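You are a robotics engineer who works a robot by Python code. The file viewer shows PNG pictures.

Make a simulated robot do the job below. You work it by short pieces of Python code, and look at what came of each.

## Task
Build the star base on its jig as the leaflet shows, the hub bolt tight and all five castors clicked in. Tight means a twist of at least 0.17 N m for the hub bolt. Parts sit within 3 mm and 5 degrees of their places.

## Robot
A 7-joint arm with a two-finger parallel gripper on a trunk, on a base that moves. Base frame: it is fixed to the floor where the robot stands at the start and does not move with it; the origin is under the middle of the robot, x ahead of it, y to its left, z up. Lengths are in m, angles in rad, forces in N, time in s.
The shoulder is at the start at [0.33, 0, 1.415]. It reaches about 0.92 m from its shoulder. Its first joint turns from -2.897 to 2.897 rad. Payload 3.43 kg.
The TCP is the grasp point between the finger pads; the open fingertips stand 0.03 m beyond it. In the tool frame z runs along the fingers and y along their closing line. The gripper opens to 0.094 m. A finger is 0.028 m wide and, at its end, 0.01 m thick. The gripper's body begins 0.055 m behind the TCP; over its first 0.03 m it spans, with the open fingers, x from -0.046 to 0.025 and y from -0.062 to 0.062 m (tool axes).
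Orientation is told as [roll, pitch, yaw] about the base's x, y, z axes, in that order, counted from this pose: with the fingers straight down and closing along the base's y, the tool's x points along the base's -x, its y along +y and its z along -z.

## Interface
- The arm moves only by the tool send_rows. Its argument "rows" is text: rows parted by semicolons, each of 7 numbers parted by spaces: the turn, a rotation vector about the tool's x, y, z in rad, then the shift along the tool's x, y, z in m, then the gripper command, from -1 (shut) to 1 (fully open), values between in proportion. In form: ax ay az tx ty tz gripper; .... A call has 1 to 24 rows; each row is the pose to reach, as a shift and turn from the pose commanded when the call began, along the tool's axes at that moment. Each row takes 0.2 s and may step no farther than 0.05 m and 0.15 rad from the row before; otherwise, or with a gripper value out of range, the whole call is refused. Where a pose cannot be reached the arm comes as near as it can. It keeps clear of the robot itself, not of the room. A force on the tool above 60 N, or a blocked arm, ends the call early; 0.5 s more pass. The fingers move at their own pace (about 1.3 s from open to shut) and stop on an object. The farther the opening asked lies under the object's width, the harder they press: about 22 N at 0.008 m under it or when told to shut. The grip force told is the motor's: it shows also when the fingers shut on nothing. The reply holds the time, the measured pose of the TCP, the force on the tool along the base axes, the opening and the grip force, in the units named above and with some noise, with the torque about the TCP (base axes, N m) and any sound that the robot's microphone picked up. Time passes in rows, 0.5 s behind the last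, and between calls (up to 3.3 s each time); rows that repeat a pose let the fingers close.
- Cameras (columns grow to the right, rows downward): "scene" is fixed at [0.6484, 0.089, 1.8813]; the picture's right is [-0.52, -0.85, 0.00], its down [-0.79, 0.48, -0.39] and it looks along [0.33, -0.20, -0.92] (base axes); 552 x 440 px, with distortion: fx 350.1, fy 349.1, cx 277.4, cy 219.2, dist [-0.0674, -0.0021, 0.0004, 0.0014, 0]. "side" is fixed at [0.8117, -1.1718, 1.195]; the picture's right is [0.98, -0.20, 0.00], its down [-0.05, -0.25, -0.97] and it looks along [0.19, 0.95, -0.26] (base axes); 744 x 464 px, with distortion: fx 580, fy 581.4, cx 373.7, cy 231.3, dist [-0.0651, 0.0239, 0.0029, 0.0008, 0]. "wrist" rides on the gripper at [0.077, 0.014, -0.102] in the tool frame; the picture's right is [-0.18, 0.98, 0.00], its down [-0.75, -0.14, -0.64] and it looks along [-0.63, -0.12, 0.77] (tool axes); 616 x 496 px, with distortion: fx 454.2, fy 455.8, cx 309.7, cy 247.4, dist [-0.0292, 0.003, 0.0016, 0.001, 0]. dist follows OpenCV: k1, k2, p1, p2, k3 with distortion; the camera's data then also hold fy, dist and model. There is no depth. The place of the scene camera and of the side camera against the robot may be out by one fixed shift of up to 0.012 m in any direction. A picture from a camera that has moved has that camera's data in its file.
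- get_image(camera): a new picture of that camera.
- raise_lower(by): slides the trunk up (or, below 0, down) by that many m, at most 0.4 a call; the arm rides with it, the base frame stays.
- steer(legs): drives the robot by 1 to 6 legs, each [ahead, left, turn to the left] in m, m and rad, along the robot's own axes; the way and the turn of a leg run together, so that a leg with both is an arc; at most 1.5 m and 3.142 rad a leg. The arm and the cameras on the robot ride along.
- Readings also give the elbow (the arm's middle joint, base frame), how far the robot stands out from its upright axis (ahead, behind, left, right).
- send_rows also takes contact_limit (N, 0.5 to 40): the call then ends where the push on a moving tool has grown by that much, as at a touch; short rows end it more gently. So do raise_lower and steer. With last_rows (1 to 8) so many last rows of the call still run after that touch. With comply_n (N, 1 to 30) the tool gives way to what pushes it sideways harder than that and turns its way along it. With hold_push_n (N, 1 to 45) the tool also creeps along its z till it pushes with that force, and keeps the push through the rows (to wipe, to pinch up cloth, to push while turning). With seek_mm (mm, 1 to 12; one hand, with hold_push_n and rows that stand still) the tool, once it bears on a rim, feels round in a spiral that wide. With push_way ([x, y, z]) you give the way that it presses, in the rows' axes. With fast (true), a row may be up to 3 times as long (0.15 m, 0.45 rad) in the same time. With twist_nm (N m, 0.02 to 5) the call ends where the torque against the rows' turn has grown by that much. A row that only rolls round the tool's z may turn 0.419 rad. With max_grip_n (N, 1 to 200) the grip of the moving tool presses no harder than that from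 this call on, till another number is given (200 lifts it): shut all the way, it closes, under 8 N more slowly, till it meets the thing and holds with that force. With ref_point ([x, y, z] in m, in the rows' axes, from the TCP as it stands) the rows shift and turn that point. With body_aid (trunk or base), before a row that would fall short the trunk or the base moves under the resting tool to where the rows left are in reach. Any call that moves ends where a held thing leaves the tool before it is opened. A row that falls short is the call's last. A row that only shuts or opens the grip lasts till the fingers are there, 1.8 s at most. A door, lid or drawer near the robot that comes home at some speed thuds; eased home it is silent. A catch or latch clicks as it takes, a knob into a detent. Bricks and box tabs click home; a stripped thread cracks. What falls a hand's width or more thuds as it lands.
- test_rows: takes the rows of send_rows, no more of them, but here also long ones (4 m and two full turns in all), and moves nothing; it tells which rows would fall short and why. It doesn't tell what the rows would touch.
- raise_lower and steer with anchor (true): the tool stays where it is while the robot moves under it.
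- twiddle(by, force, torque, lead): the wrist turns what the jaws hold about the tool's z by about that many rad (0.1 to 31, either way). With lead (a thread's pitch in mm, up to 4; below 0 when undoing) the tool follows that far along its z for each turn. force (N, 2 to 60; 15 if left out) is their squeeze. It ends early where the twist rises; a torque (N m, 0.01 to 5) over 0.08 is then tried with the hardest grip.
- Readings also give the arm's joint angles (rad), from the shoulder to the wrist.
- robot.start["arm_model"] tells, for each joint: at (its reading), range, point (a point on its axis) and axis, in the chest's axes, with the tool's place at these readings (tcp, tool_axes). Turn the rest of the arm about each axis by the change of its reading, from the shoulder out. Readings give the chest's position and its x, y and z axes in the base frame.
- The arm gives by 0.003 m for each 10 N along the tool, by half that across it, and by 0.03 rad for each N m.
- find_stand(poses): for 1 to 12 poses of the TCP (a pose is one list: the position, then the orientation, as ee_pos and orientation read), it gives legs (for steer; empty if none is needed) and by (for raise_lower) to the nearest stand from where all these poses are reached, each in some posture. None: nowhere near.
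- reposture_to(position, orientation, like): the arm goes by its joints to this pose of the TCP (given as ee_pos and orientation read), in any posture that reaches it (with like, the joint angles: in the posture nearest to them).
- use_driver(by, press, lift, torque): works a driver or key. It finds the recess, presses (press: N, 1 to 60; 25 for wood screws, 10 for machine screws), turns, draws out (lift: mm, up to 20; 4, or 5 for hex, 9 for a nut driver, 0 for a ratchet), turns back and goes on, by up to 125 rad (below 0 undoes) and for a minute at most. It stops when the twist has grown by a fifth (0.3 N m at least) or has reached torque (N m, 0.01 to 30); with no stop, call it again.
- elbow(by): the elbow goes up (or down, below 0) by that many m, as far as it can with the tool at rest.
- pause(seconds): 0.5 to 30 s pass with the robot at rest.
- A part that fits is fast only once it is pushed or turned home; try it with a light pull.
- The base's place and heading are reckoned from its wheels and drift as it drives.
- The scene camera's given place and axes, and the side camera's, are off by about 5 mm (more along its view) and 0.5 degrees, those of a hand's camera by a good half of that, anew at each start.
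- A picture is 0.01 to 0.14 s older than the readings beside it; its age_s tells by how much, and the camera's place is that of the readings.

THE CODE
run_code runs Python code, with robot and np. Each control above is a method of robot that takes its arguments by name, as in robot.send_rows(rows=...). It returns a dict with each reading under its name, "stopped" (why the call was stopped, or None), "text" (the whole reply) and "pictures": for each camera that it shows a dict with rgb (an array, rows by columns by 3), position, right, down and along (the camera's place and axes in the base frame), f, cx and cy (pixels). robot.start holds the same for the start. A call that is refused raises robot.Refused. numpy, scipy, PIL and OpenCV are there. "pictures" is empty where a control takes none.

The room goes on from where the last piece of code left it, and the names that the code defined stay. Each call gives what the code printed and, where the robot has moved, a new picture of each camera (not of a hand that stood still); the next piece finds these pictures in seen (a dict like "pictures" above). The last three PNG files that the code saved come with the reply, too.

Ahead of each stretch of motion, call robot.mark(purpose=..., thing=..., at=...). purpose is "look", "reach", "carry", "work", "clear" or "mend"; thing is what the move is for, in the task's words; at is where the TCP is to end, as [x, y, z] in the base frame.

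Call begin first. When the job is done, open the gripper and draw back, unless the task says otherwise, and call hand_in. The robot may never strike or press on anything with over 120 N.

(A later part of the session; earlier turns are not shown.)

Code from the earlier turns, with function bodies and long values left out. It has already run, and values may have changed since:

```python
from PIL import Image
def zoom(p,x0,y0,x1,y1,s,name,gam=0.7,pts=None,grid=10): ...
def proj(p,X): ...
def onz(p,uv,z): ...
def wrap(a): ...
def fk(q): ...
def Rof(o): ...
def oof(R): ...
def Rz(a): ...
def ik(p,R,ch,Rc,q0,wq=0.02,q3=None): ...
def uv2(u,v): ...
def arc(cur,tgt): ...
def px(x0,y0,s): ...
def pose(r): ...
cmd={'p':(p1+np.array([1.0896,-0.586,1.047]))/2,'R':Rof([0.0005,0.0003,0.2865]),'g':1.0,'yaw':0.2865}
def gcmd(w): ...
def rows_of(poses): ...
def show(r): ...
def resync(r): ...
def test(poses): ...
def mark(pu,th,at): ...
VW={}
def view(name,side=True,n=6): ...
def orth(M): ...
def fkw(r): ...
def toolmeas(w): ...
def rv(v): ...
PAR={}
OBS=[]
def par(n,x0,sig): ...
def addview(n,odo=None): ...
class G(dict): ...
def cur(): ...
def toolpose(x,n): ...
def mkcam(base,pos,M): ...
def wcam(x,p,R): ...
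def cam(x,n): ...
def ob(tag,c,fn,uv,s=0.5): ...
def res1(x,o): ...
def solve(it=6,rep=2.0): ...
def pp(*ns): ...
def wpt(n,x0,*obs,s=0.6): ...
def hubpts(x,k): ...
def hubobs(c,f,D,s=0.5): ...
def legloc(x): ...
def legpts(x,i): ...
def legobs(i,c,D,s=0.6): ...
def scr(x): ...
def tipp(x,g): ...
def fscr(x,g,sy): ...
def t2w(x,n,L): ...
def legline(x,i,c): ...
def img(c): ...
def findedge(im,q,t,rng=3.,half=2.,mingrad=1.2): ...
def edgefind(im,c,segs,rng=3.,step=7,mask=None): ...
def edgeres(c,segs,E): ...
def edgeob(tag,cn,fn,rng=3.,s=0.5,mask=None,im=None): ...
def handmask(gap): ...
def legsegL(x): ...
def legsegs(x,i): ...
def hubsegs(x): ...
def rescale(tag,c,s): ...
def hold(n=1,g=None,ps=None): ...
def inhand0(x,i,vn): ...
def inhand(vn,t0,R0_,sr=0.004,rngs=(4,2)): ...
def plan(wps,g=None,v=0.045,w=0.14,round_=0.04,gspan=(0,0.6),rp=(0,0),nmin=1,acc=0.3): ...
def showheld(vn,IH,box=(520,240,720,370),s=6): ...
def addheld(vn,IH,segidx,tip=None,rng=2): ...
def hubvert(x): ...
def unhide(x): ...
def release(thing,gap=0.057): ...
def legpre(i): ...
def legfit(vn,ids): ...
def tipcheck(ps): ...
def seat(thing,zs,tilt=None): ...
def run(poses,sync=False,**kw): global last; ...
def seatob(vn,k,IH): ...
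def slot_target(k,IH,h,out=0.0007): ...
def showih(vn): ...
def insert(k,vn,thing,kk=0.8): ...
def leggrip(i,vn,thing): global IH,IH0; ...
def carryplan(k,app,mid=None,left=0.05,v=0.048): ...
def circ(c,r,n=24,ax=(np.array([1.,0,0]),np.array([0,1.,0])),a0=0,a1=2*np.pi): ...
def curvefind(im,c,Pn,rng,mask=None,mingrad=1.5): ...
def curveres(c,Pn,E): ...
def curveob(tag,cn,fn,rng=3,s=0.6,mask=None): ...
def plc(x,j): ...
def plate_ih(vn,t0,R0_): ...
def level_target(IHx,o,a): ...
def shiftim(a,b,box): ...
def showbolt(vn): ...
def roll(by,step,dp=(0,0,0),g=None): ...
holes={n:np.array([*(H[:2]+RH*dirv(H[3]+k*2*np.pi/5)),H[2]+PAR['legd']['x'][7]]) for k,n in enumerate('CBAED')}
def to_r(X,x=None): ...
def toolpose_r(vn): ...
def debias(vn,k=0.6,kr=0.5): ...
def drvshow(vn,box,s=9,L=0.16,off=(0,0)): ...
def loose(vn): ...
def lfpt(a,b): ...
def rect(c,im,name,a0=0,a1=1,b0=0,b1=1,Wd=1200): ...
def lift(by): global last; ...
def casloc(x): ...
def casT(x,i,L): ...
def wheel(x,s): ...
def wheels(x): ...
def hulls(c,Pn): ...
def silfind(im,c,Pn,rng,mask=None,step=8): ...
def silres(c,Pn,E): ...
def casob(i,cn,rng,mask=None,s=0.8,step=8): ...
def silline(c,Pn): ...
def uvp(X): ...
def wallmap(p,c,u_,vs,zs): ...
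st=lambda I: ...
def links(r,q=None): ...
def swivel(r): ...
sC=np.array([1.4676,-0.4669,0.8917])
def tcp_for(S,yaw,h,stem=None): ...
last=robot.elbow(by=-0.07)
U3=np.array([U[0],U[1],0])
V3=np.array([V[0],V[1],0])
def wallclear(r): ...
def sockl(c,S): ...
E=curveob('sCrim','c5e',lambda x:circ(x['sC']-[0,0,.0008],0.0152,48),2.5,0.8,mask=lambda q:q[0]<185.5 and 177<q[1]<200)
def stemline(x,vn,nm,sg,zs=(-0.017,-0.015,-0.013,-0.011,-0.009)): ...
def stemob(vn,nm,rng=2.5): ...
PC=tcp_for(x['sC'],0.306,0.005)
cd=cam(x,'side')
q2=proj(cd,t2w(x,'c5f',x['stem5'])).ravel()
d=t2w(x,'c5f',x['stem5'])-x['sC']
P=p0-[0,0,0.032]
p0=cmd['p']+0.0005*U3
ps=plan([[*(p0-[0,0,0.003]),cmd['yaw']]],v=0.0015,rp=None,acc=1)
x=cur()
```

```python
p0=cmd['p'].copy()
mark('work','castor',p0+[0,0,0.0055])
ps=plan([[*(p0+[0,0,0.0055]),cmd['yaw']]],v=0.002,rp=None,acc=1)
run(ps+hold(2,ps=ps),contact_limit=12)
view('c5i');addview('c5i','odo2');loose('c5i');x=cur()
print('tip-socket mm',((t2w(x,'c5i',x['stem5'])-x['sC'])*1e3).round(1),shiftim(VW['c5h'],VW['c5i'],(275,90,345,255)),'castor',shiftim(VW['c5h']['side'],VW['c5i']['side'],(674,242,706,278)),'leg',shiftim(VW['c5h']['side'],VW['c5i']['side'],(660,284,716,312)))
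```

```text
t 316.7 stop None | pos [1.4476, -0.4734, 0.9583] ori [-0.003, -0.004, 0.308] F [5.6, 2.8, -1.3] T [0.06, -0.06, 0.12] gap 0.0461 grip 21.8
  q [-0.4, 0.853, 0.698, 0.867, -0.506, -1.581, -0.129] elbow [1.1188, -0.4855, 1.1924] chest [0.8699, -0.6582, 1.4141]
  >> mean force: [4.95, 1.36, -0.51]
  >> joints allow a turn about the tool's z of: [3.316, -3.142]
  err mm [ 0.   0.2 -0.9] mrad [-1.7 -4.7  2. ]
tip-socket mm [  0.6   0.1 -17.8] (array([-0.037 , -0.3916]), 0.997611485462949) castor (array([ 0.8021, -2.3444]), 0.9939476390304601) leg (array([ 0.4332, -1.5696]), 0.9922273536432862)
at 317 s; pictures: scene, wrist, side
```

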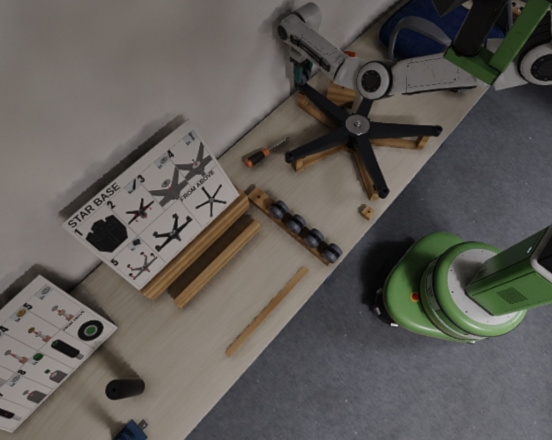

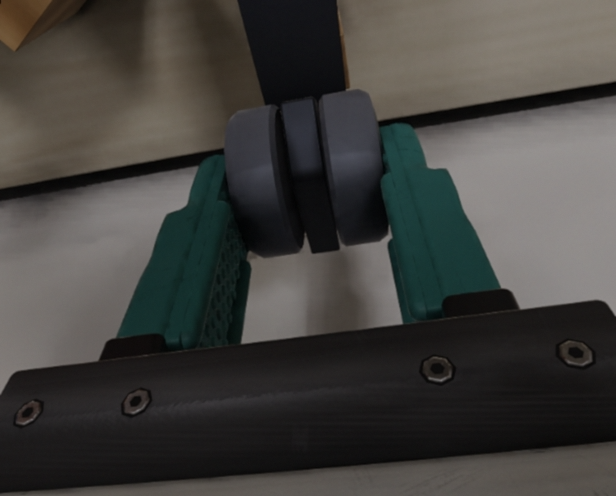

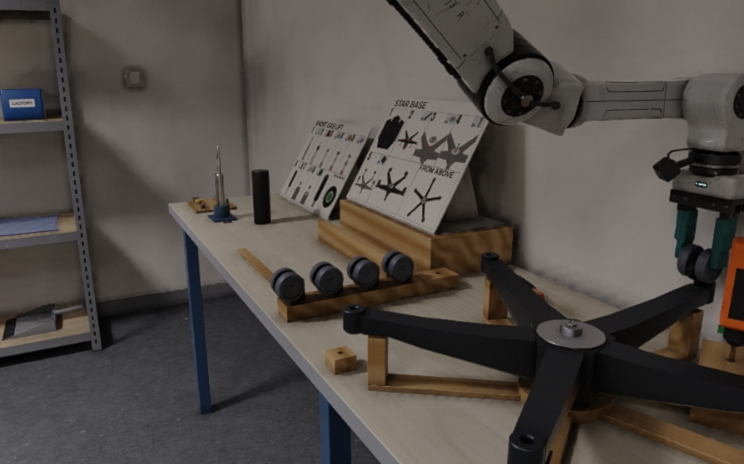

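```python
BX={'bossC':(690,286,718,308),'legC mid':(630,296,680,332),'hub':(530,314,610,355),'tipA':(338,298,372,338),'tipB':(476,248,504,272),'tipE':(504,428,552,462),'postC':(668,335,705,358)}
for k,b in BX.items():
    try: print(k,[shiftim(VW['c5e']['side'],VW[v]['side'],b)[0].round(2) for v in('c5g','c5h','c5i')])
    except Exception as e: print(k,'fail')
zoom(VW['c5h']['side'],650,240,740,330,10,'a.png');zoom(VW['c5i']['side'],650,240,740,330,10,'b.png')
```

```text
bossC [array([-0.66, -0.21]), array([-1.05,  0.14]), array([-0.17, -1.92])]
legC mid [array([-0.33, -0.13]), array([-0.51,  0.01]), array([-0.21, -1.11])]
hub [array([-0.  , -0.04]), array([-0.02, -0.01]), array([-0.07, -0.08])]
tipA [array([ 0.01, -0.  ]), array([ 0.01, -0.01]), array([ 0.01, -0.01])]
tipB [array([ 0.02, -0.01]), array([ 0.02, -0.01]), array([-0.02, -0.02])]
tipE [array([-0.01,  0.  ]), array([-0.  ,  0.01]), array([-0.01, -0.02])]
postC [array([ 0.12, -0.18]), array([ 0.08, -0.16]), array([ 0.2 , -0.23])]
at 317 s; pictures: a.png, b.png
```

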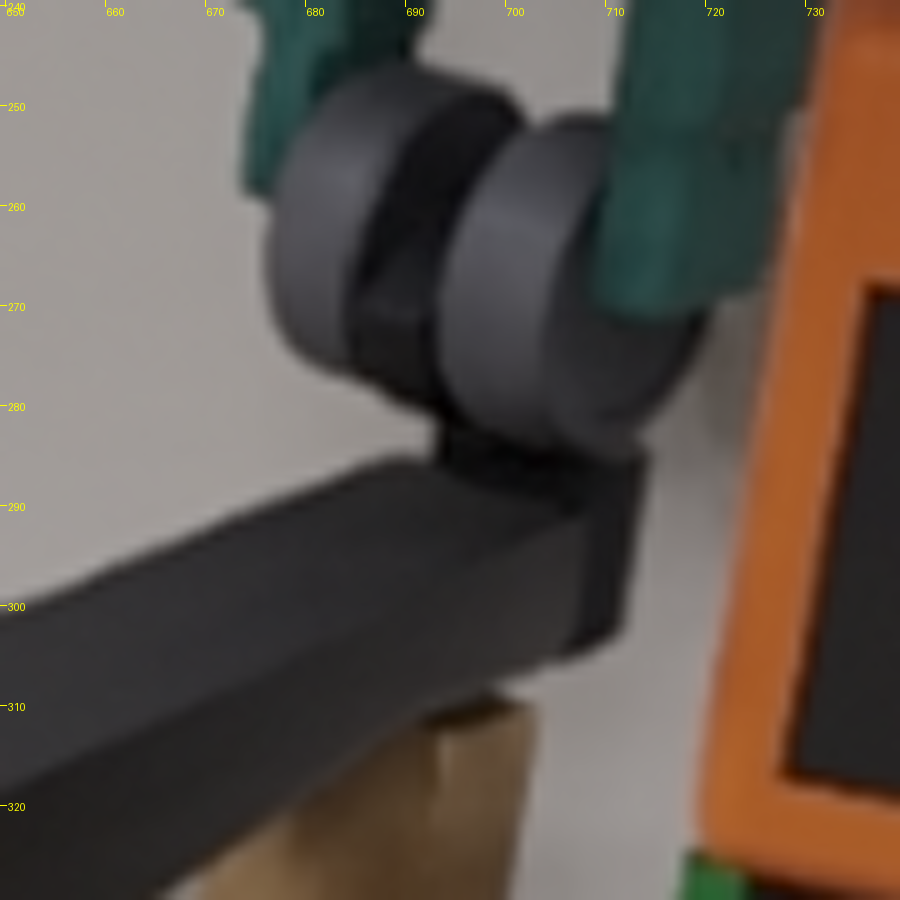

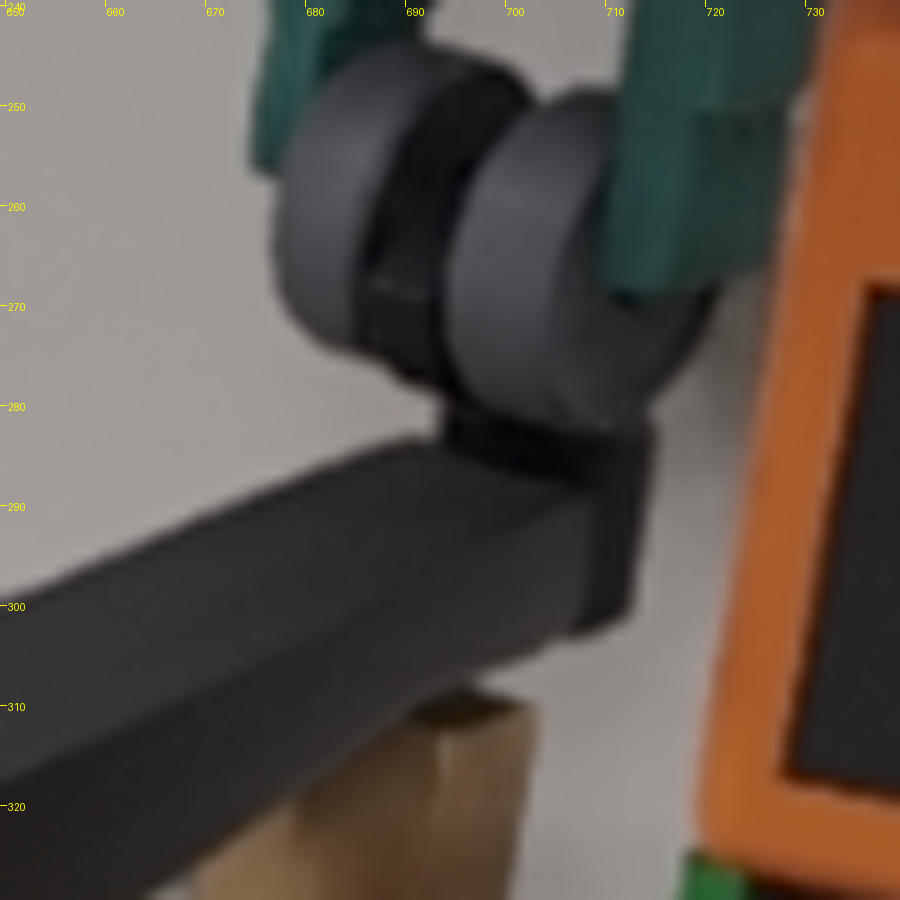

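```python
p0=cmd['p']-[0,0,0.003]
mark('clear','castor',p0)
ps=plan([[*p0,cmd['yaw']]],v=0.003,rp=None,acc=1)
run(ps+hold(1,gcmd(0.058),ps))
x=cur();l=x['cas4'];P=to_r([l[0],l[1],0.908])
mark('reach','castor',[P[0],P[1],0.8715])
yw=0.298
ps=plan([[*(p0+[0,0,0.04]-0.012*U3),0.306],[*(p0+[0,0,0.05]-0.05*U3+0.03*V3),0.306],[1.16,-0.235,0.985,yw],[P[0]+0.005,P[1]-0.005,0.935,yw],[*P,yw]],round_=0.03)
run(ps)
view('c4a');addview('c4a','odo2');loose('c4a')
E=casob(4,'c4a',10);solve(3,9);E=casob(4,'c4a',3);solve(3,9);x=cur();print(len(E),x['cas4'],silres(cam(x,'c4a'),casT(x,4,wheels(x)),E).std())
zoom(VW['c4a'],160,0,460,280,3,'a.png',pts=silline(cam(x,'c4a'),casT(x,4,wheels(x))),grid=20)
zoom(VW['c4a']['side'],650,240,740,330,10,'b.png')
for k,b in BX.items(): print(k,shiftim(VW['c5e']['side'],VW['c4a']['side'],b)[0].round(2))
```

```text
t 317.7 stop None | pos [1.4477, -0.473, 0.9541] ori [-0.001, -0.001, 0.308] F [-0.3, -0.4, -0.4] T [-0.02, 0.01, 0.03] gap 0.0578 grip 0.0
  q [-0.4, 0.85, 0.698, 0.86, -0.504, -1.576, -0.127] elbow [1.1153, -0.4859, 1.188] chest [0.8696, -0.6584, 1.4142]
  >> joints allow a turn about the tool's z of: [3.316, -3.142]
  err mm [ 0.1  0.6 -2.1] mrad [-0.7 -1.3  2. ]
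t 321.1 stop None | pos [1.0652, -0.1443, 0.9057] ori [0.0, 0.003, 0.299] F [0.2, 0.4, 0.2] T [0.0, -0.01, -0.03] gap 0.0578 grip 0.1
  q [-1.433, 0.668, 0.792, 1.082, -0.456, -1.587, 0.745] elbow [0.8575, -0.4066, 1.1397] chest [0.8695, -0.6582, 1.4141]
  >> joints allow a turn about the tool's z of: [2.443, -4.014]
  err mm [ 0.2  0.9 -2.3] mrad [-0.9  2.9  1. ]
50 [ 1.0645 -0.1475  0.2896] 0.5524806554956739
bossC [-0.96  0.27]
legC mid [-1.47  0.57]
hub [ 0.01 -0.08]
tipA [0.   0.01]
tipB [-0.03 -0.1 ]
tipE [-0.02 -0.03]
postC [-0.42  0.21]
at 321 s; pictures: scene, wrist, side, a.png, b.png
```

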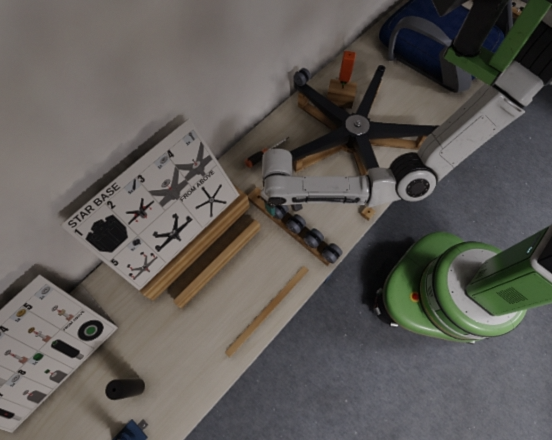

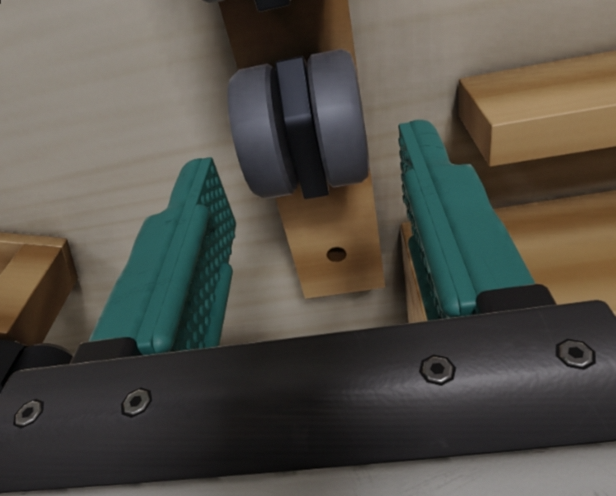

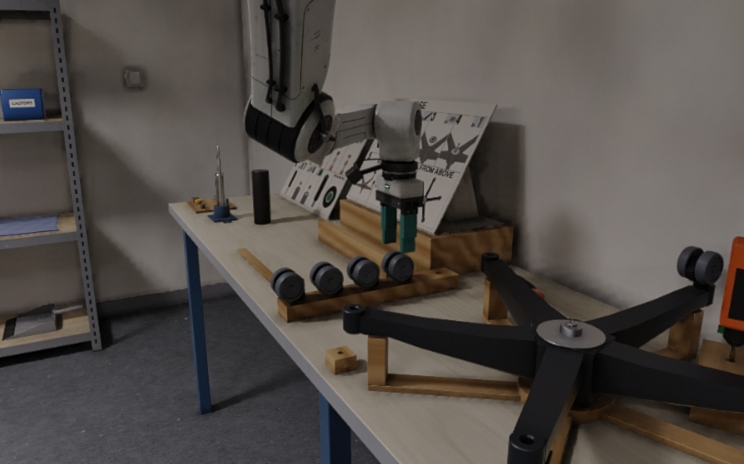

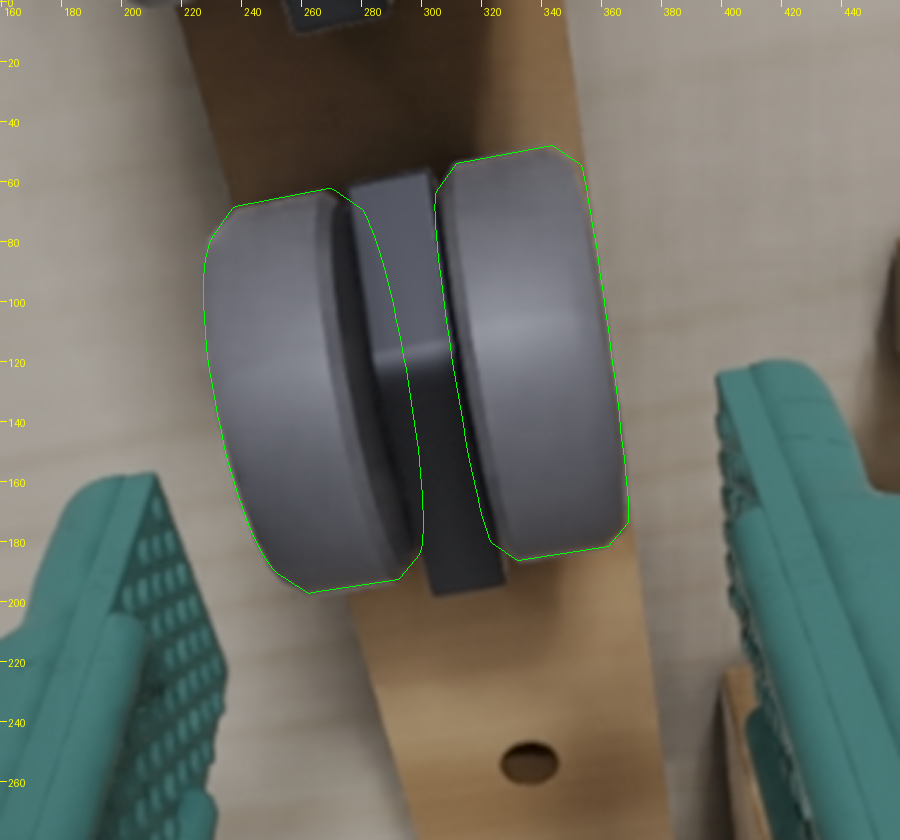

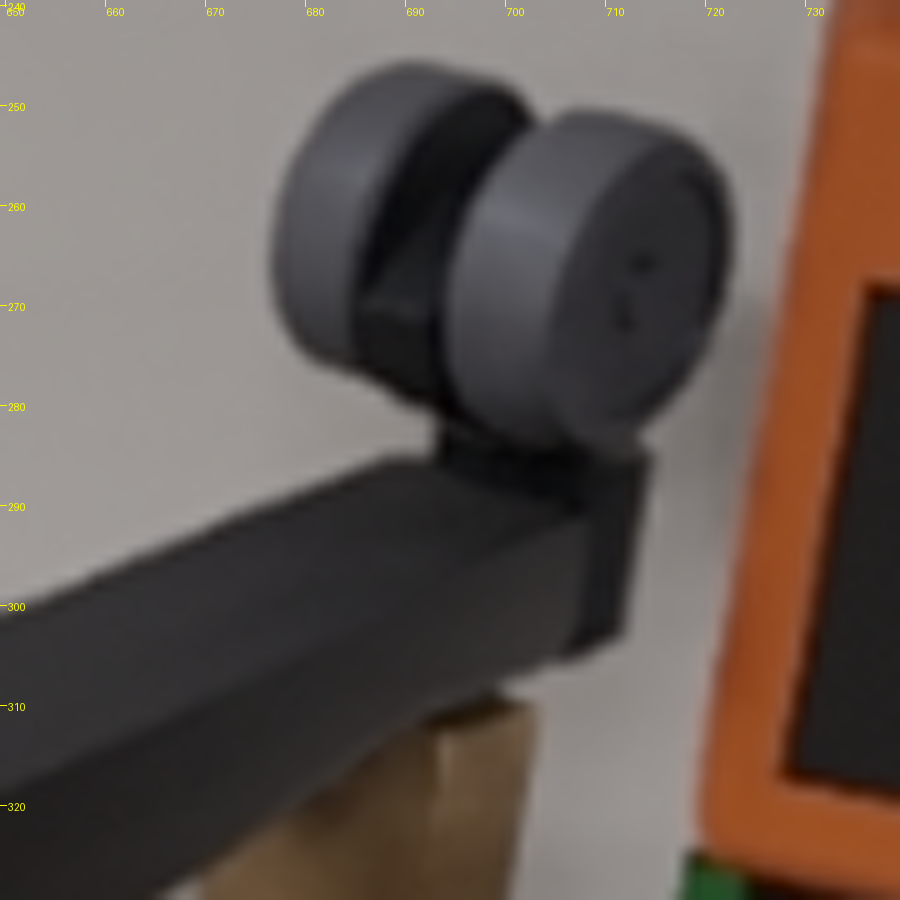

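```python
E=curveob('rh5','c4a',lambda x:circ(x['rh5'],x['rhr'][0],24),3,0.6);solve(3,9);x=cur();print(x['cas4'],x['rh5'],x['soff'],x['odo2'])
def pick(i,vn):
    debias(vn);x=cur();l=x['cas%d'%i]
    P=to_r([l[0],l[1],0.8715]);yw=cmd['yaw']+wrap(l[2]-x['odo2'][2]-cmd['yaw'])
    mark('reach','castor',P)
    ps=plan([[P[0],P[1],0.895,yw],[*P,yw]],v=0.02,round_=0.01,rp=(0,-0.002))
    run(ps+hold(1,-1,ps))
    v2='c%dc'%i;view(v2);addview(v2,'odo2');loose(v2)
pick(4,'c4a')
def heldT(x,nm,L):  # castor frame (x to the stem, z up) in the tool frame
    return L*np.array([-1,1,-1])+x[nm]
def heldfit(vn,ref=None):
    nm='h_'+vn;par(nm,[0,0,0.031],[.003,.001,.003]);x=cur();c=cam(x,'tool')
    m=lambda q:(q[1]<122 or (q[0]<240 and q[1]<150) or (q[1]>232 and 250<q[0]<382))
    v=x[nm].copy()
    from scipy.optimize import least_squares
    for rng in(6,3):
        E=silfind(img(vn),c,wheels(x)*[-1,1,-1]+v,rng,m,4)
        v=least_squares(lambda v:np.r_[silres(c,wheels(x)*[-1,1,-1]+v,E),(v-[0,0,.031])/[.003,.001,.002]],v,loss='soft_l1',x_scale=1e-3).x
    del PAR[nm];return v
for v in('c5c','c5d','c5f','c4c'): print(v,(heldfit(v)*1e3).round(1))
x=cur();p,R=toolpose(x,'c4c');print('castor in tool',((casT(x,4,np.zeros(3))-p)@R*1e3).round(1))
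print(shiftim(VW['c5c'],VW['c4c'],(275,90,345,255)))
```

```text
[ 1.065  -0.1471  0.2892] [ 1.1555 -0.1195  0.8101] [0.0208] [-0.0003  0.0012 -0.0033]
t 323.4 stop None | pos [1.0631, -0.1502, 0.8714] ori [-0.004, 0.0, 0.291] F [-1.1, 0.5, 1.0] T [-0.08, 0.09, 0.01] gap 0.0462 grip 22.0
  q [-1.41, 0.651, 0.78, 0.991, -0.445, -1.497, 0.78] elbow [0.8634, -0.4115, 1.1336] chest [0.8695, -0.6583, 1.4141]
  >> joints allow a turn about the tool's z of: [2.443, -4.014]
  err mm [-1.2 -2.1 -0.1] mrad [-3.8  0.8 -1.5]
c5c [-0.6 -0.1 31.5]
c5d [-0.8 -0.2 31.8]
c5f [-0.6 -0.1 31.3]
c4c [-0.1  0.1 30. ]
castor in tool [-1.1  1.2 30. ]
(array([-1.0707,  1.2164]), 0.9819599245634046)
at 323 s; pictures: scene, wrist, side
```

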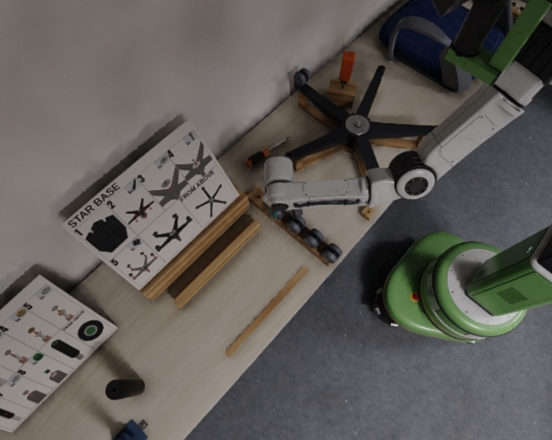

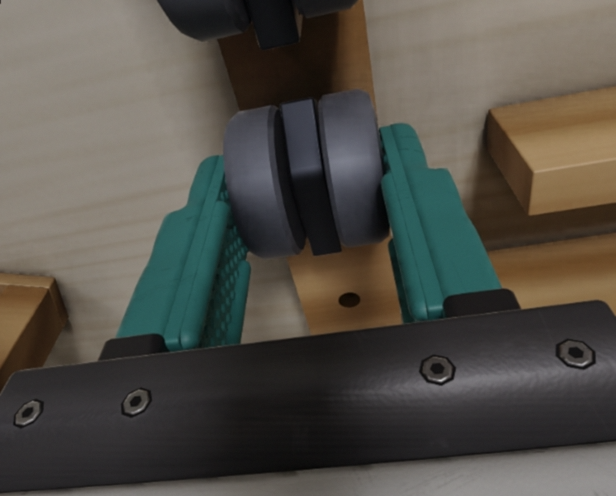

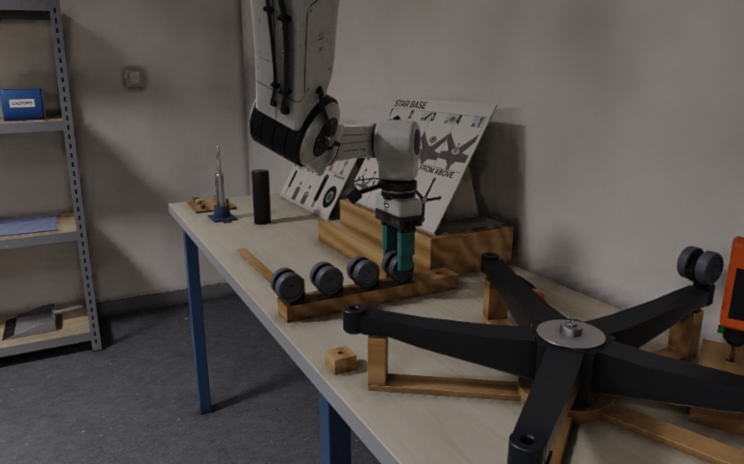

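```python
x=cur();H5=np.mean([heldfit(v) for v in('c5c','c5d','c5e','c5f')],0);SOFF=x['stem5']-H5;print(SOFF)
par('stem4',heldfit('c4c')+SOFF,[.0006,.0003,.0006]);x=cur()
yB=1.563
PB=tcp_for(x['sB'],yB,0.007,x['stem4']);print(PB)
p0=cmd['p'].copy();y0=cmd['yaw']
mark('carry','castor',PB)
mid=p0*0.55+PB*0.45
ps=plan([[*(p0+[0,0,0.065]),y0],[mid[0],mid[1],0.99,y0+0.55],[PB[0],PB[1],0.998,yB],[*PB,yB]],v=0.04,round_=0.02,acc=0.2)
test(ps);run(ps)
def hovercheck(vn,nm,S,side=True):
    view(vn);addview(vn,'odo2');loose(vn)
    if side: stemob(vn,nm)
    solve(3,9);x=cur();d=t2w(x,vn,x[nm])-x[S];print('tip-socket mm',(d*1e3).round(1),'held',(heldfit(vn)*1e3).round(1))
    cd=cam(x,'side');q2=proj(cd,t2w(x,vn,x[nm])).ravel();a,b=q2.astype(int)
    if 30<a<714: zoom(VW[vn]['side'],a-30,b-35,a+30,min(b+25,464),14,'b.png',pts=[q2]+sockl(cd,x[S]))
    return d
d=hovercheck('c4f','stem4','sB')
```

```text
[-0.0211  0.0001  0.053 ]
[ 1.2011 -0.2901  0.9816]
15 rows: every row is in reach
t 326.8 stop None | pos [1.2006, -0.2899, 0.9822] ori [0.002, 0.001, 1.558] F [0.6, 0.2, -1.0] T [0.01, -0.02, -0.03] gap 0.0462 grip 21.9
  q [-1.096, 0.487, 0.6, 1.546, -0.286, -1.946, -0.822] elbow [0.9275, -0.4638, 1.1005] chest [0.8697, -0.6583, 1.4142]
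  >> joints allow a turn about the tool's z of: [4.363, -2.443]
  err mm [-0.5  0.2  0.6] mrad [-1.  2. -5.]
stem edge res [array([-1.1]), array([-0.8, -0.8, -0.9])]
tip-socket mm [-2.3  1.1  7.3] held [-0.4 -0.1 30.3]
at 327 s; pictures: scene, wrist, side, b.png
```

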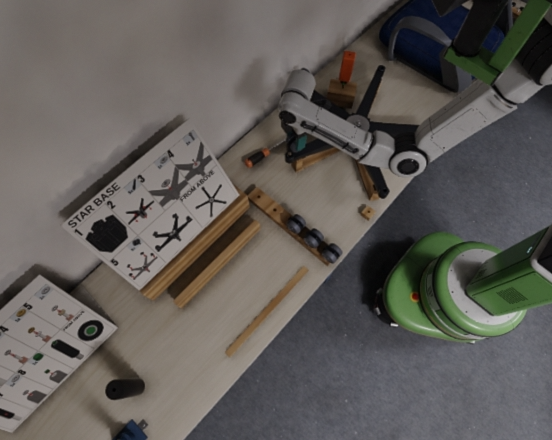

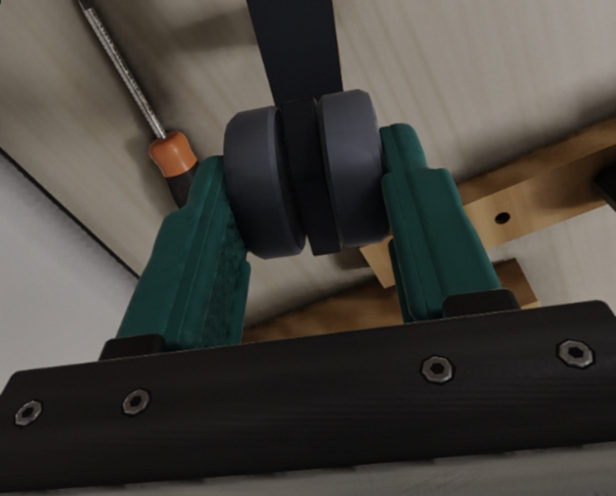

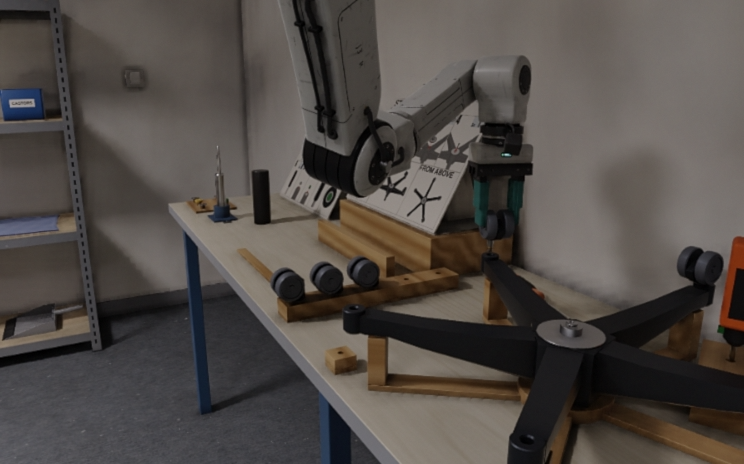

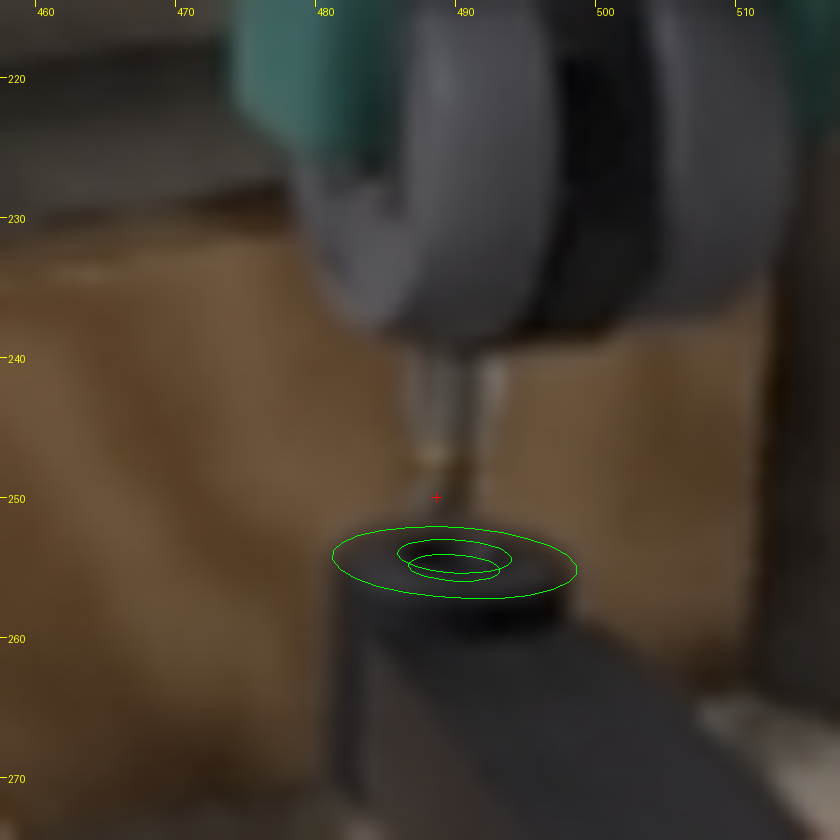

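```python
OBS[:]=[o for o in OBS if o[0]!='stem@c4f'];solve(3,9);x=cur()
d=t2w(x,'c4f',x['stem4'])-x['sB'];print((d*1e3).round(1))
def legmid(vn,S):
    # the leg's top edges seen by the wrist camera -> lateral place (tool y) and angle of the leg
    x=cur();p,R=toolpose(x,vn);c=cam(x,vn);im=img(vn);out=[]
    for yy in range(8,88,6):
        xl=251+0.225*yy;xr=335+0.075*yy
        a=findedge(im,np.array([xl,yy]),np.array([0.22,0.975]),9);b=findedge(im,np.array([xr,yy]),np.array([0.075,0.997]),9)
        if a and b:
            A=(onz(c,a[0],S[2]-0.003)-p)@R;B=(onz(c,b[0],S[2]-0.003)-p)@R;out.append([(A[0]+B[0])/2,(A[1]+B[1])/2,B[1]-A[1]])
    return np.array(out)
for v,S in(('c5f','sC'),('c5g','sC'),('c4f','sB')): print(v,(legmid(v,x[S]).T*1e3).round(1))
```

```text
[-1.1  0.5  7.3]
c5f [[37.6 35.4 33.2 30.8 28.6 26.2 23.9 21.5 19.  16.6 14.  11.6  9.   6.4]
 [ 0.7  0.7  0.7  1.1  1.1  1.1  1.2  1.2  1.1  1.1  1.2  0.2  0.2  0.1]
 [32.2 32.1 32.  33.  32.9 32.9 33.  32.9 32.8 32.9 32.8 31.  30.8 30.6]]
c5g []
c4f [[37.8 35.6 33.4 31.1 28.9 26.5 24.2 21.8 19.4 16.9 14.4 11.8  9.3  6.6]
 [-1.  -1.  -1.  -1.  -1.  -1.  -1.  -0.9 -1.  -1.  -0.9 -1.  -1.  -1. ]
 [32.4 32.3 32.2 32.1 32.  31.9 31.9 31.7 31.7 31.4 31.3 31.1 30.9 30.9]]
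at 327 s; pictures: none, as the robot has not moved
```

```python
def insert(d,vn,nm,S,lim=9):
    p0=cmd['p']-0.9*np.array([d[0],d[1],0])
    P=p0-[0,0,d[2]+0.0215+0.004]
    mark('work','castor',P+[0,0,0.004])
    ps=plan([[*(p0-[0,0,0.004]),cmd['yaw']],[*P,cmd['yaw']]],v=0.004,round_=0.002,rp=None,acc=0.5)
    run(ps+hold(1,ps=ps),contact_limit=lim)
    view(vn);addview(vn,'odo2');loose(vn);x=cur()
    print('tip-socket mm',((t2w(x,vn,x[nm])-x[S])*1e3).round(1),'held',(heldfit(vn)*1e3).round(1))
    cd=cam(x,'side');a,b=proj(cd,x[S]).ravel().astype(int)
    if 40<a<704: zoom(VW[vn]['side'],a-40,b-55,a+40,min(b+25,464),11,'b.png',pts=sockl(cd,x[S])[2:])
insert(d,'c4g','stem4','sB')
```

```text
t 329.8 stop stopped in row 11: the force on the tool changed by as much as was asked; the commanded pose now lies on the row's line, as far along as the tool got | pos [1.2021, -0.2888, 0.9525] ori [-0.003, 0.009, 1.56] F [0.0, 1.2, 2.2] T [-0.11, -0.08, 0.04] gap 0.0464 grip 21.4
  q [-1.089, 0.464, 0.592, 1.485, -0.272, -1.874, -0.805] elbow [0.9261, -0.4686, 1.0984] chest [0.8696, -0.6582, 1.4141]
  >> joints allow a turn about the tool's z of: [4.363, -2.443]
  >> heard: snap
  >> stopped in row 11: the force on the tool changed by as much as was asked; the commanded pose now lies on the row's line, as far along as the tool got
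  err mm [0.  1.7 0. ] mrad [-9.  -2.9 -3. ]
tip-socket mm [  0.3  -0.1 -21.9] held [-0.2 -0.1 30.3]
at 330 s; pictures: scene, wrist, side, b.png
```

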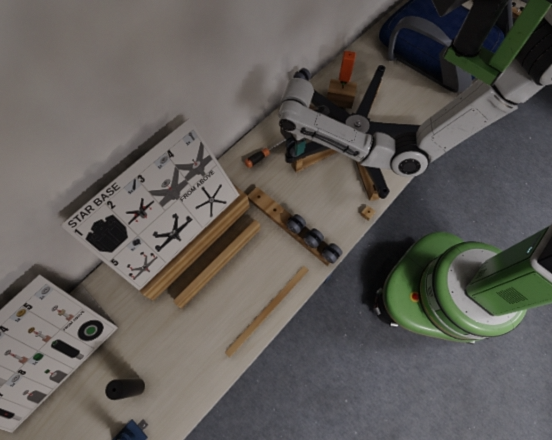

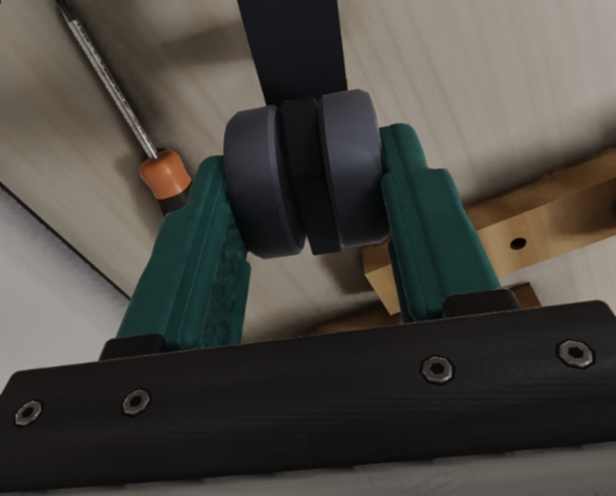

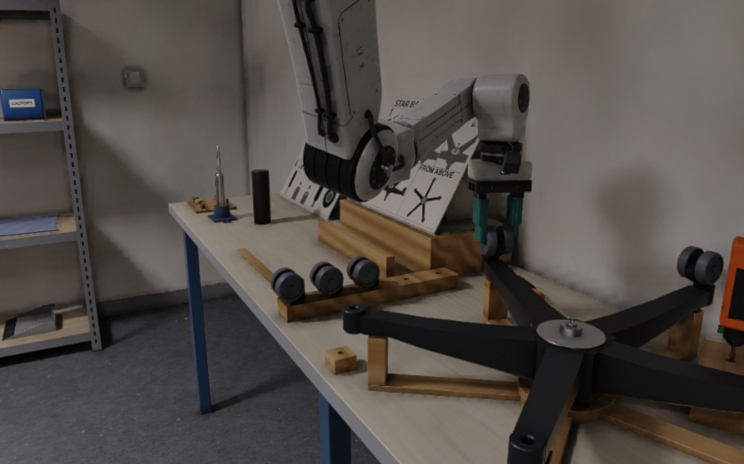

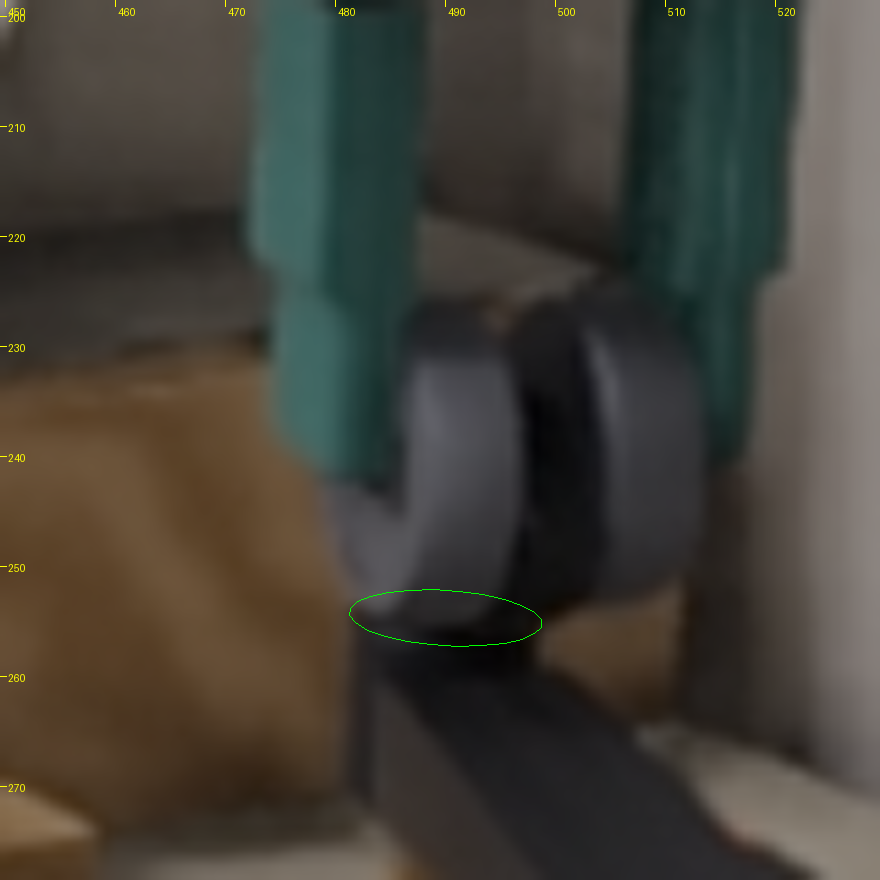

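```python
def pull(vn0,vn,nm,S,box=None,by=0.004):
    p0=cmd['p'].copy()
    mark('work','castor',p0+[0,0,by])
    ps=plan([[*(p0+[0,0,by]),cmd['yaw']]],v=0.002,rp=None,acc=1)
    run(ps+hold(1,ps=ps),contact_limit=10)
    view(vn);addview(vn,'odo2');loose(vn);x=cur()
    print('tip-socket mm',((t2w(x,vn,x[nm])-x[S])*1e3).round(1),'held',(heldfit(vn)*1e3).round(1))
    if box: print('leg tip px',shiftim(VW[vn0]['side'],VW[vn]['side'],box))
    print('hub px',shiftim(VW[vn0]['side'],VW[vn]['side'],BX['hub']))
pull('c4g','c4i','stem4','sB',(476,258,520,280))
```

```text
t 330.8 stop None | pos [1.2028, -0.2884, 0.9571] ori [-0.003, 0.004, 1.56] F [1.8, 3.4, -1.9] T [-0.05, -0.09, 0.1] gap 0.046 grip 21.5
  q [-1.089, 0.463, 0.592, 1.499, -0.269, -1.883, -0.806] elbow [0.9261, -0.4686, 1.0984] chest [0.8697, -0.6582, 1.4141]
  >> joints allow a turn about the tool's z of: [4.363, -2.443]
  err mm [0.7 2.1 0.6] mrad [-4. -3. -3.]
tip-socket mm [  0.6  -0.4 -17.8] held [-0.3 -0.2 30.6]
leg tip px (array([ 0.6168, -0.1642]), 0.9907646223378593)
hub px (array([0.0059, 0.0116]), 0.9998298300163626)
at 331 s; pictures: scene, wrist, side
```

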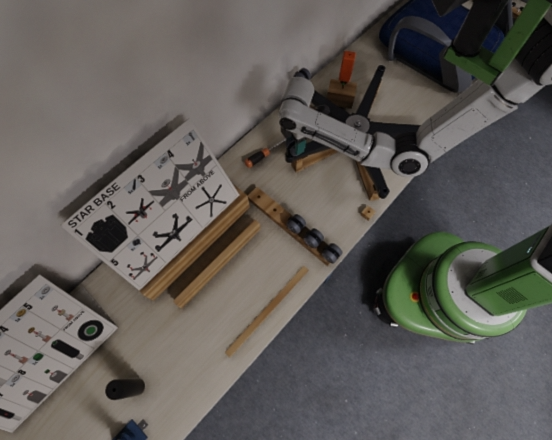

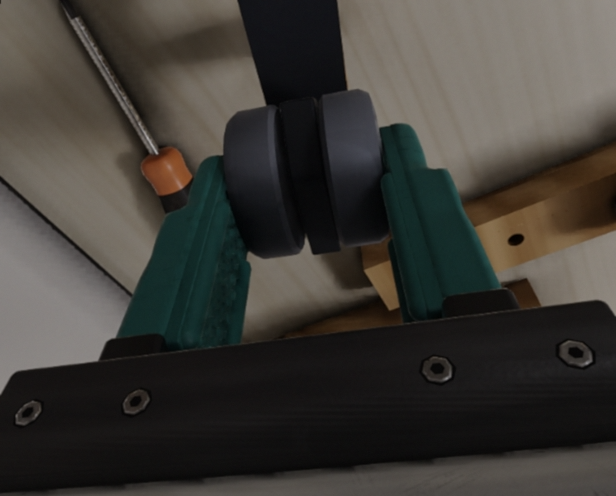

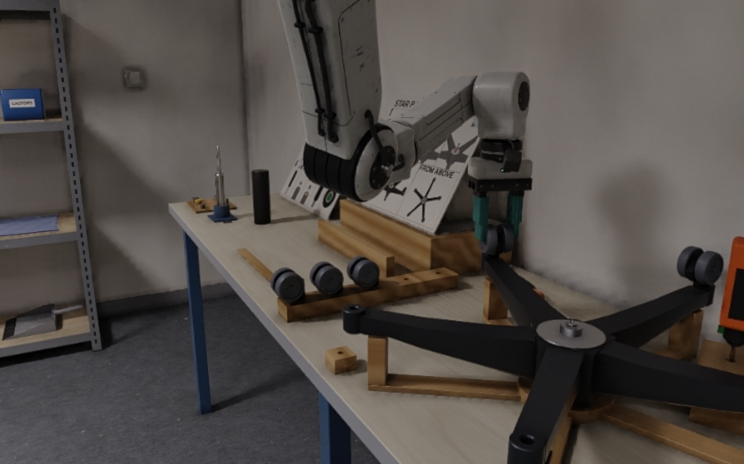

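```python
def pair(a,b,box,s,name,gam=0.6):
    zoom(a,*box,s,'t1.png',gam=gam);zoom(b,*box,s,'t2.png',gam=gam)
    Image.fromarray(np.hstack([np.array(Image.open('t1.png')),np.array(Image.open('t2.png'))])).save(name)
    import os;os.remove('t1.png');os.remove('t2.png')
pair(VW['c4g']['side'],VW['c4i']['side'],(470,220,535,300),11,'a.png')
def legw(vn):
    im=img(vn);out=[]
    for yy in range(8,80,6):
        a=findedge(im,np.array([240+0.26*yy,yy]),np.array([0.25,0.97]),7);b=findedge(im,np.array([338+0.095*yy,yy]),np.array([0.095,0.995]),7)
        if a and b: out.append(b[0][0]-a[0][0])
    return np.round(out,1)
for v in('c4g','c4i','c5g','c5h','c5i'): print(v,legw(v))
print(shiftim(VW['c4g']['side'],VW['c4i']['side'],(500,258,540,300)))
```

```text
c4g [98.7 97.8 96.7 95.8 94.8 94.  93.1 92.1 91.3 90.1 89.  88. ]
c4i [98.2 97.4 96.2 95.4 94.3 93.7 92.7 91.7 90.9 89.7 88.7 87.7]
c5g [98.4 97.3 96.1 95.3 94.4 93.3 92.9 94.3 93.5 90.1 91.8 91.1]
c5h [98.3 97.4 96.3 95.4 94.2 93.3 92.7 91.8 91.1 90.1 88.9 88. ]
c5i [97.8 96.7 95.8 95.1 94.  93.3 92.3 94.4 93.8 93.1 92.3 91.5]
(array([0.3699, 0.0151]), 0.9969888975179483)
at 331 s; pictures: a.png
```

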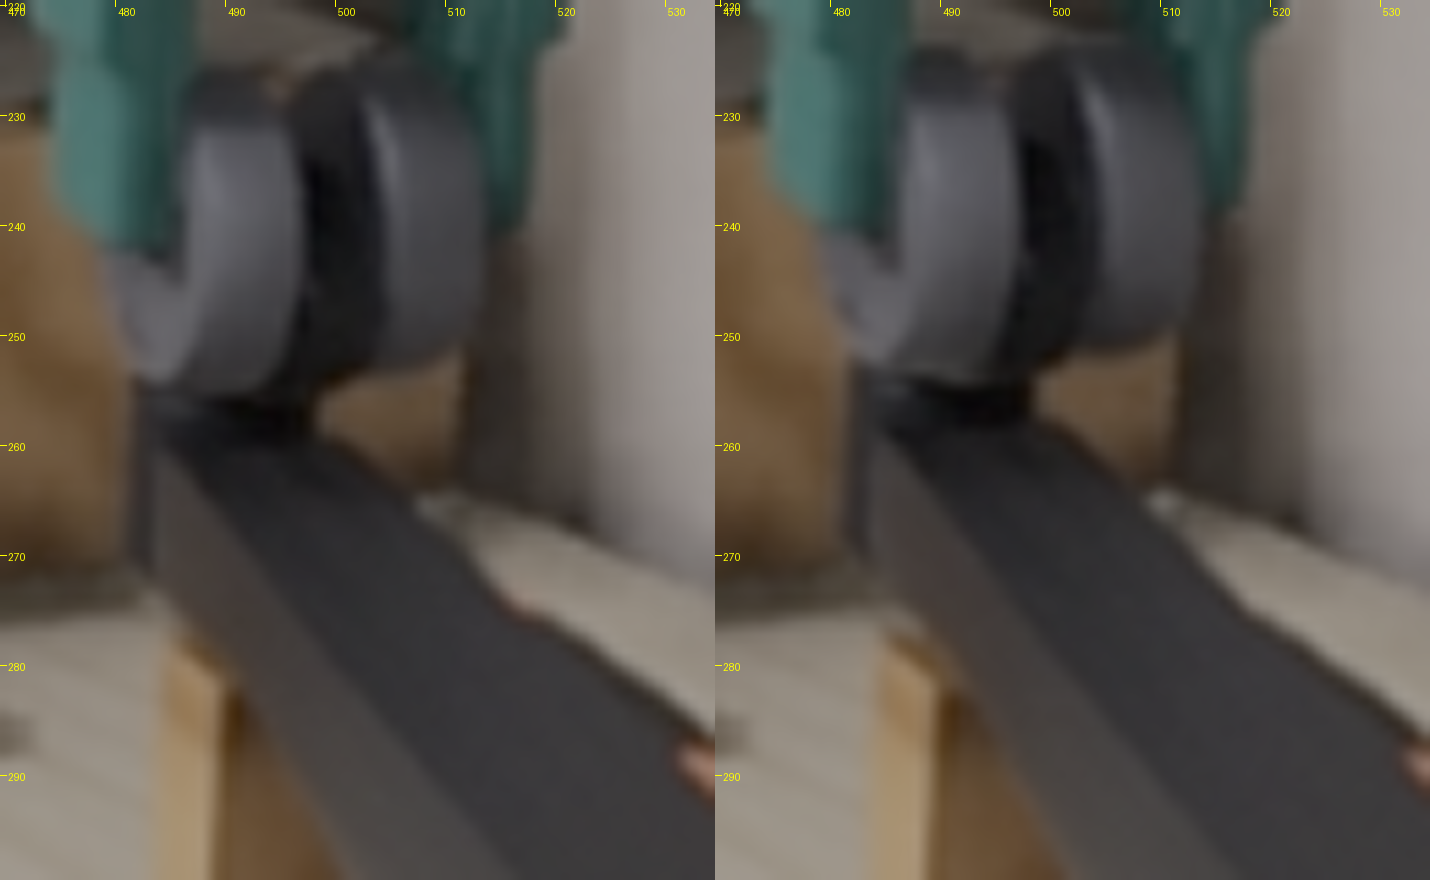

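```python
def letgo(by=0.003):
    p0=cmd['p']-[0,0,by]
    mark('clear','castor',p0)
    ps=plan([[*p0,cmd['yaw']]],v=0.003,rp=None,acc=1)
    run(ps+hold(1,gcmd(0.058),ps));return p0
def seecas(i):
    vn='c%da'%i;view(vn);addview(vn,'odo2');loose(vn)
    E=casob(i,vn,10);solve(3,9);E=casob(i,vn,3);solve(3,9);x=cur();print(len(E),x['cas%d'%i],silres(cam(x,vn),casT(x,i,wheels(x)),E).std())
    zoom(VW[vn],160,0,460,280,3,'a.png',pts=silline(cam(x,vn),casT(x,i,wheels(x))),grid=20)
p0=letgo()
x=cur();l=x['cas3'];print(l);P=to_r([l[0],l[1]-0.001,0.908]);yw=0.296
mark('reach','castor',[P[0],P[1],0.8715])
mid=p0*0.55+P*0.45
ps=plan([[*(p0+[0,0,0.05]),yB],[mid[0],mid[1],0.99,0.95],[P[0],P[1],0.935,yw],[*P,yw]],round_=0.025)
run(ps);seecas(3)
x=cur();print(holes)
for k,v in enumerate(('dr_d','dr_j')):
    zoom(VW[v],0,0,616,496,1.5,'bc'[k]+'.png',pts=sockl(cam(x,v),np.array([1.3619,-0.7792,0.8917])),grid=50)
```

```text
t 331.6 stop None | pos [1.2002, -0.2904, 0.9538] ori [-0.001, 0.008, 1.562] F [-0.1, 0.1, -0.2] T [0.02, -0.03, 0.01] gap 0.0579 grip 0.1
  q [-1.089, 0.461, 0.59, 1.491, -0.269, -1.876, -0.805] elbow [0.9277, -0.471, 1.0979] chest [0.8696, -0.6583, 1.4142]
  >> joints allow a turn about the tool's z of: [4.363, -2.443]
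  err mm [-1.9  0.1  0.3] mrad [-8.  -0.9 -1. ]
[ 0.9949 -0.1667  0.2922]
t 334.6 stop None | pos [0.9921, -0.1656, 0.9074] ori [-0.005, 0.008, 0.292] F [-1.0, 0.0, -0.3] T [0.0, 0.01, -0.03] gap 0.0579 grip 0.1
  q [-1.676, 0.56, 0.859, 1.295, -0.414, -1.684, 0.852] elbow [0.8134, -0.4448, 1.1129] chest [0.87, -0.6574, 1.4158]
  >> joints allow a turn about the tool's z of: [2.443, -4.189]
  err mm [-2.1  3.3 -0.6] mrad [-7.1  6.2 -4. ]
51 [ 0.9938 -0.1684  0.2913] 0.6163793334905422
{'C': array([ 1.4671, -0.4663,  0.8917]), 'B': array([ 1.202 , -0.2695,  0.8917]), 'A': array([ 0.9329, -0.4609,  0.8917]), 'E': array([ 1.0317, -0.7759,  0.8917]), 'D': array([ 1.3619, -0.7792,  0.8917])}
at 335 s; pictures: scene, wrist, side, a.png, b.png, c.png
```

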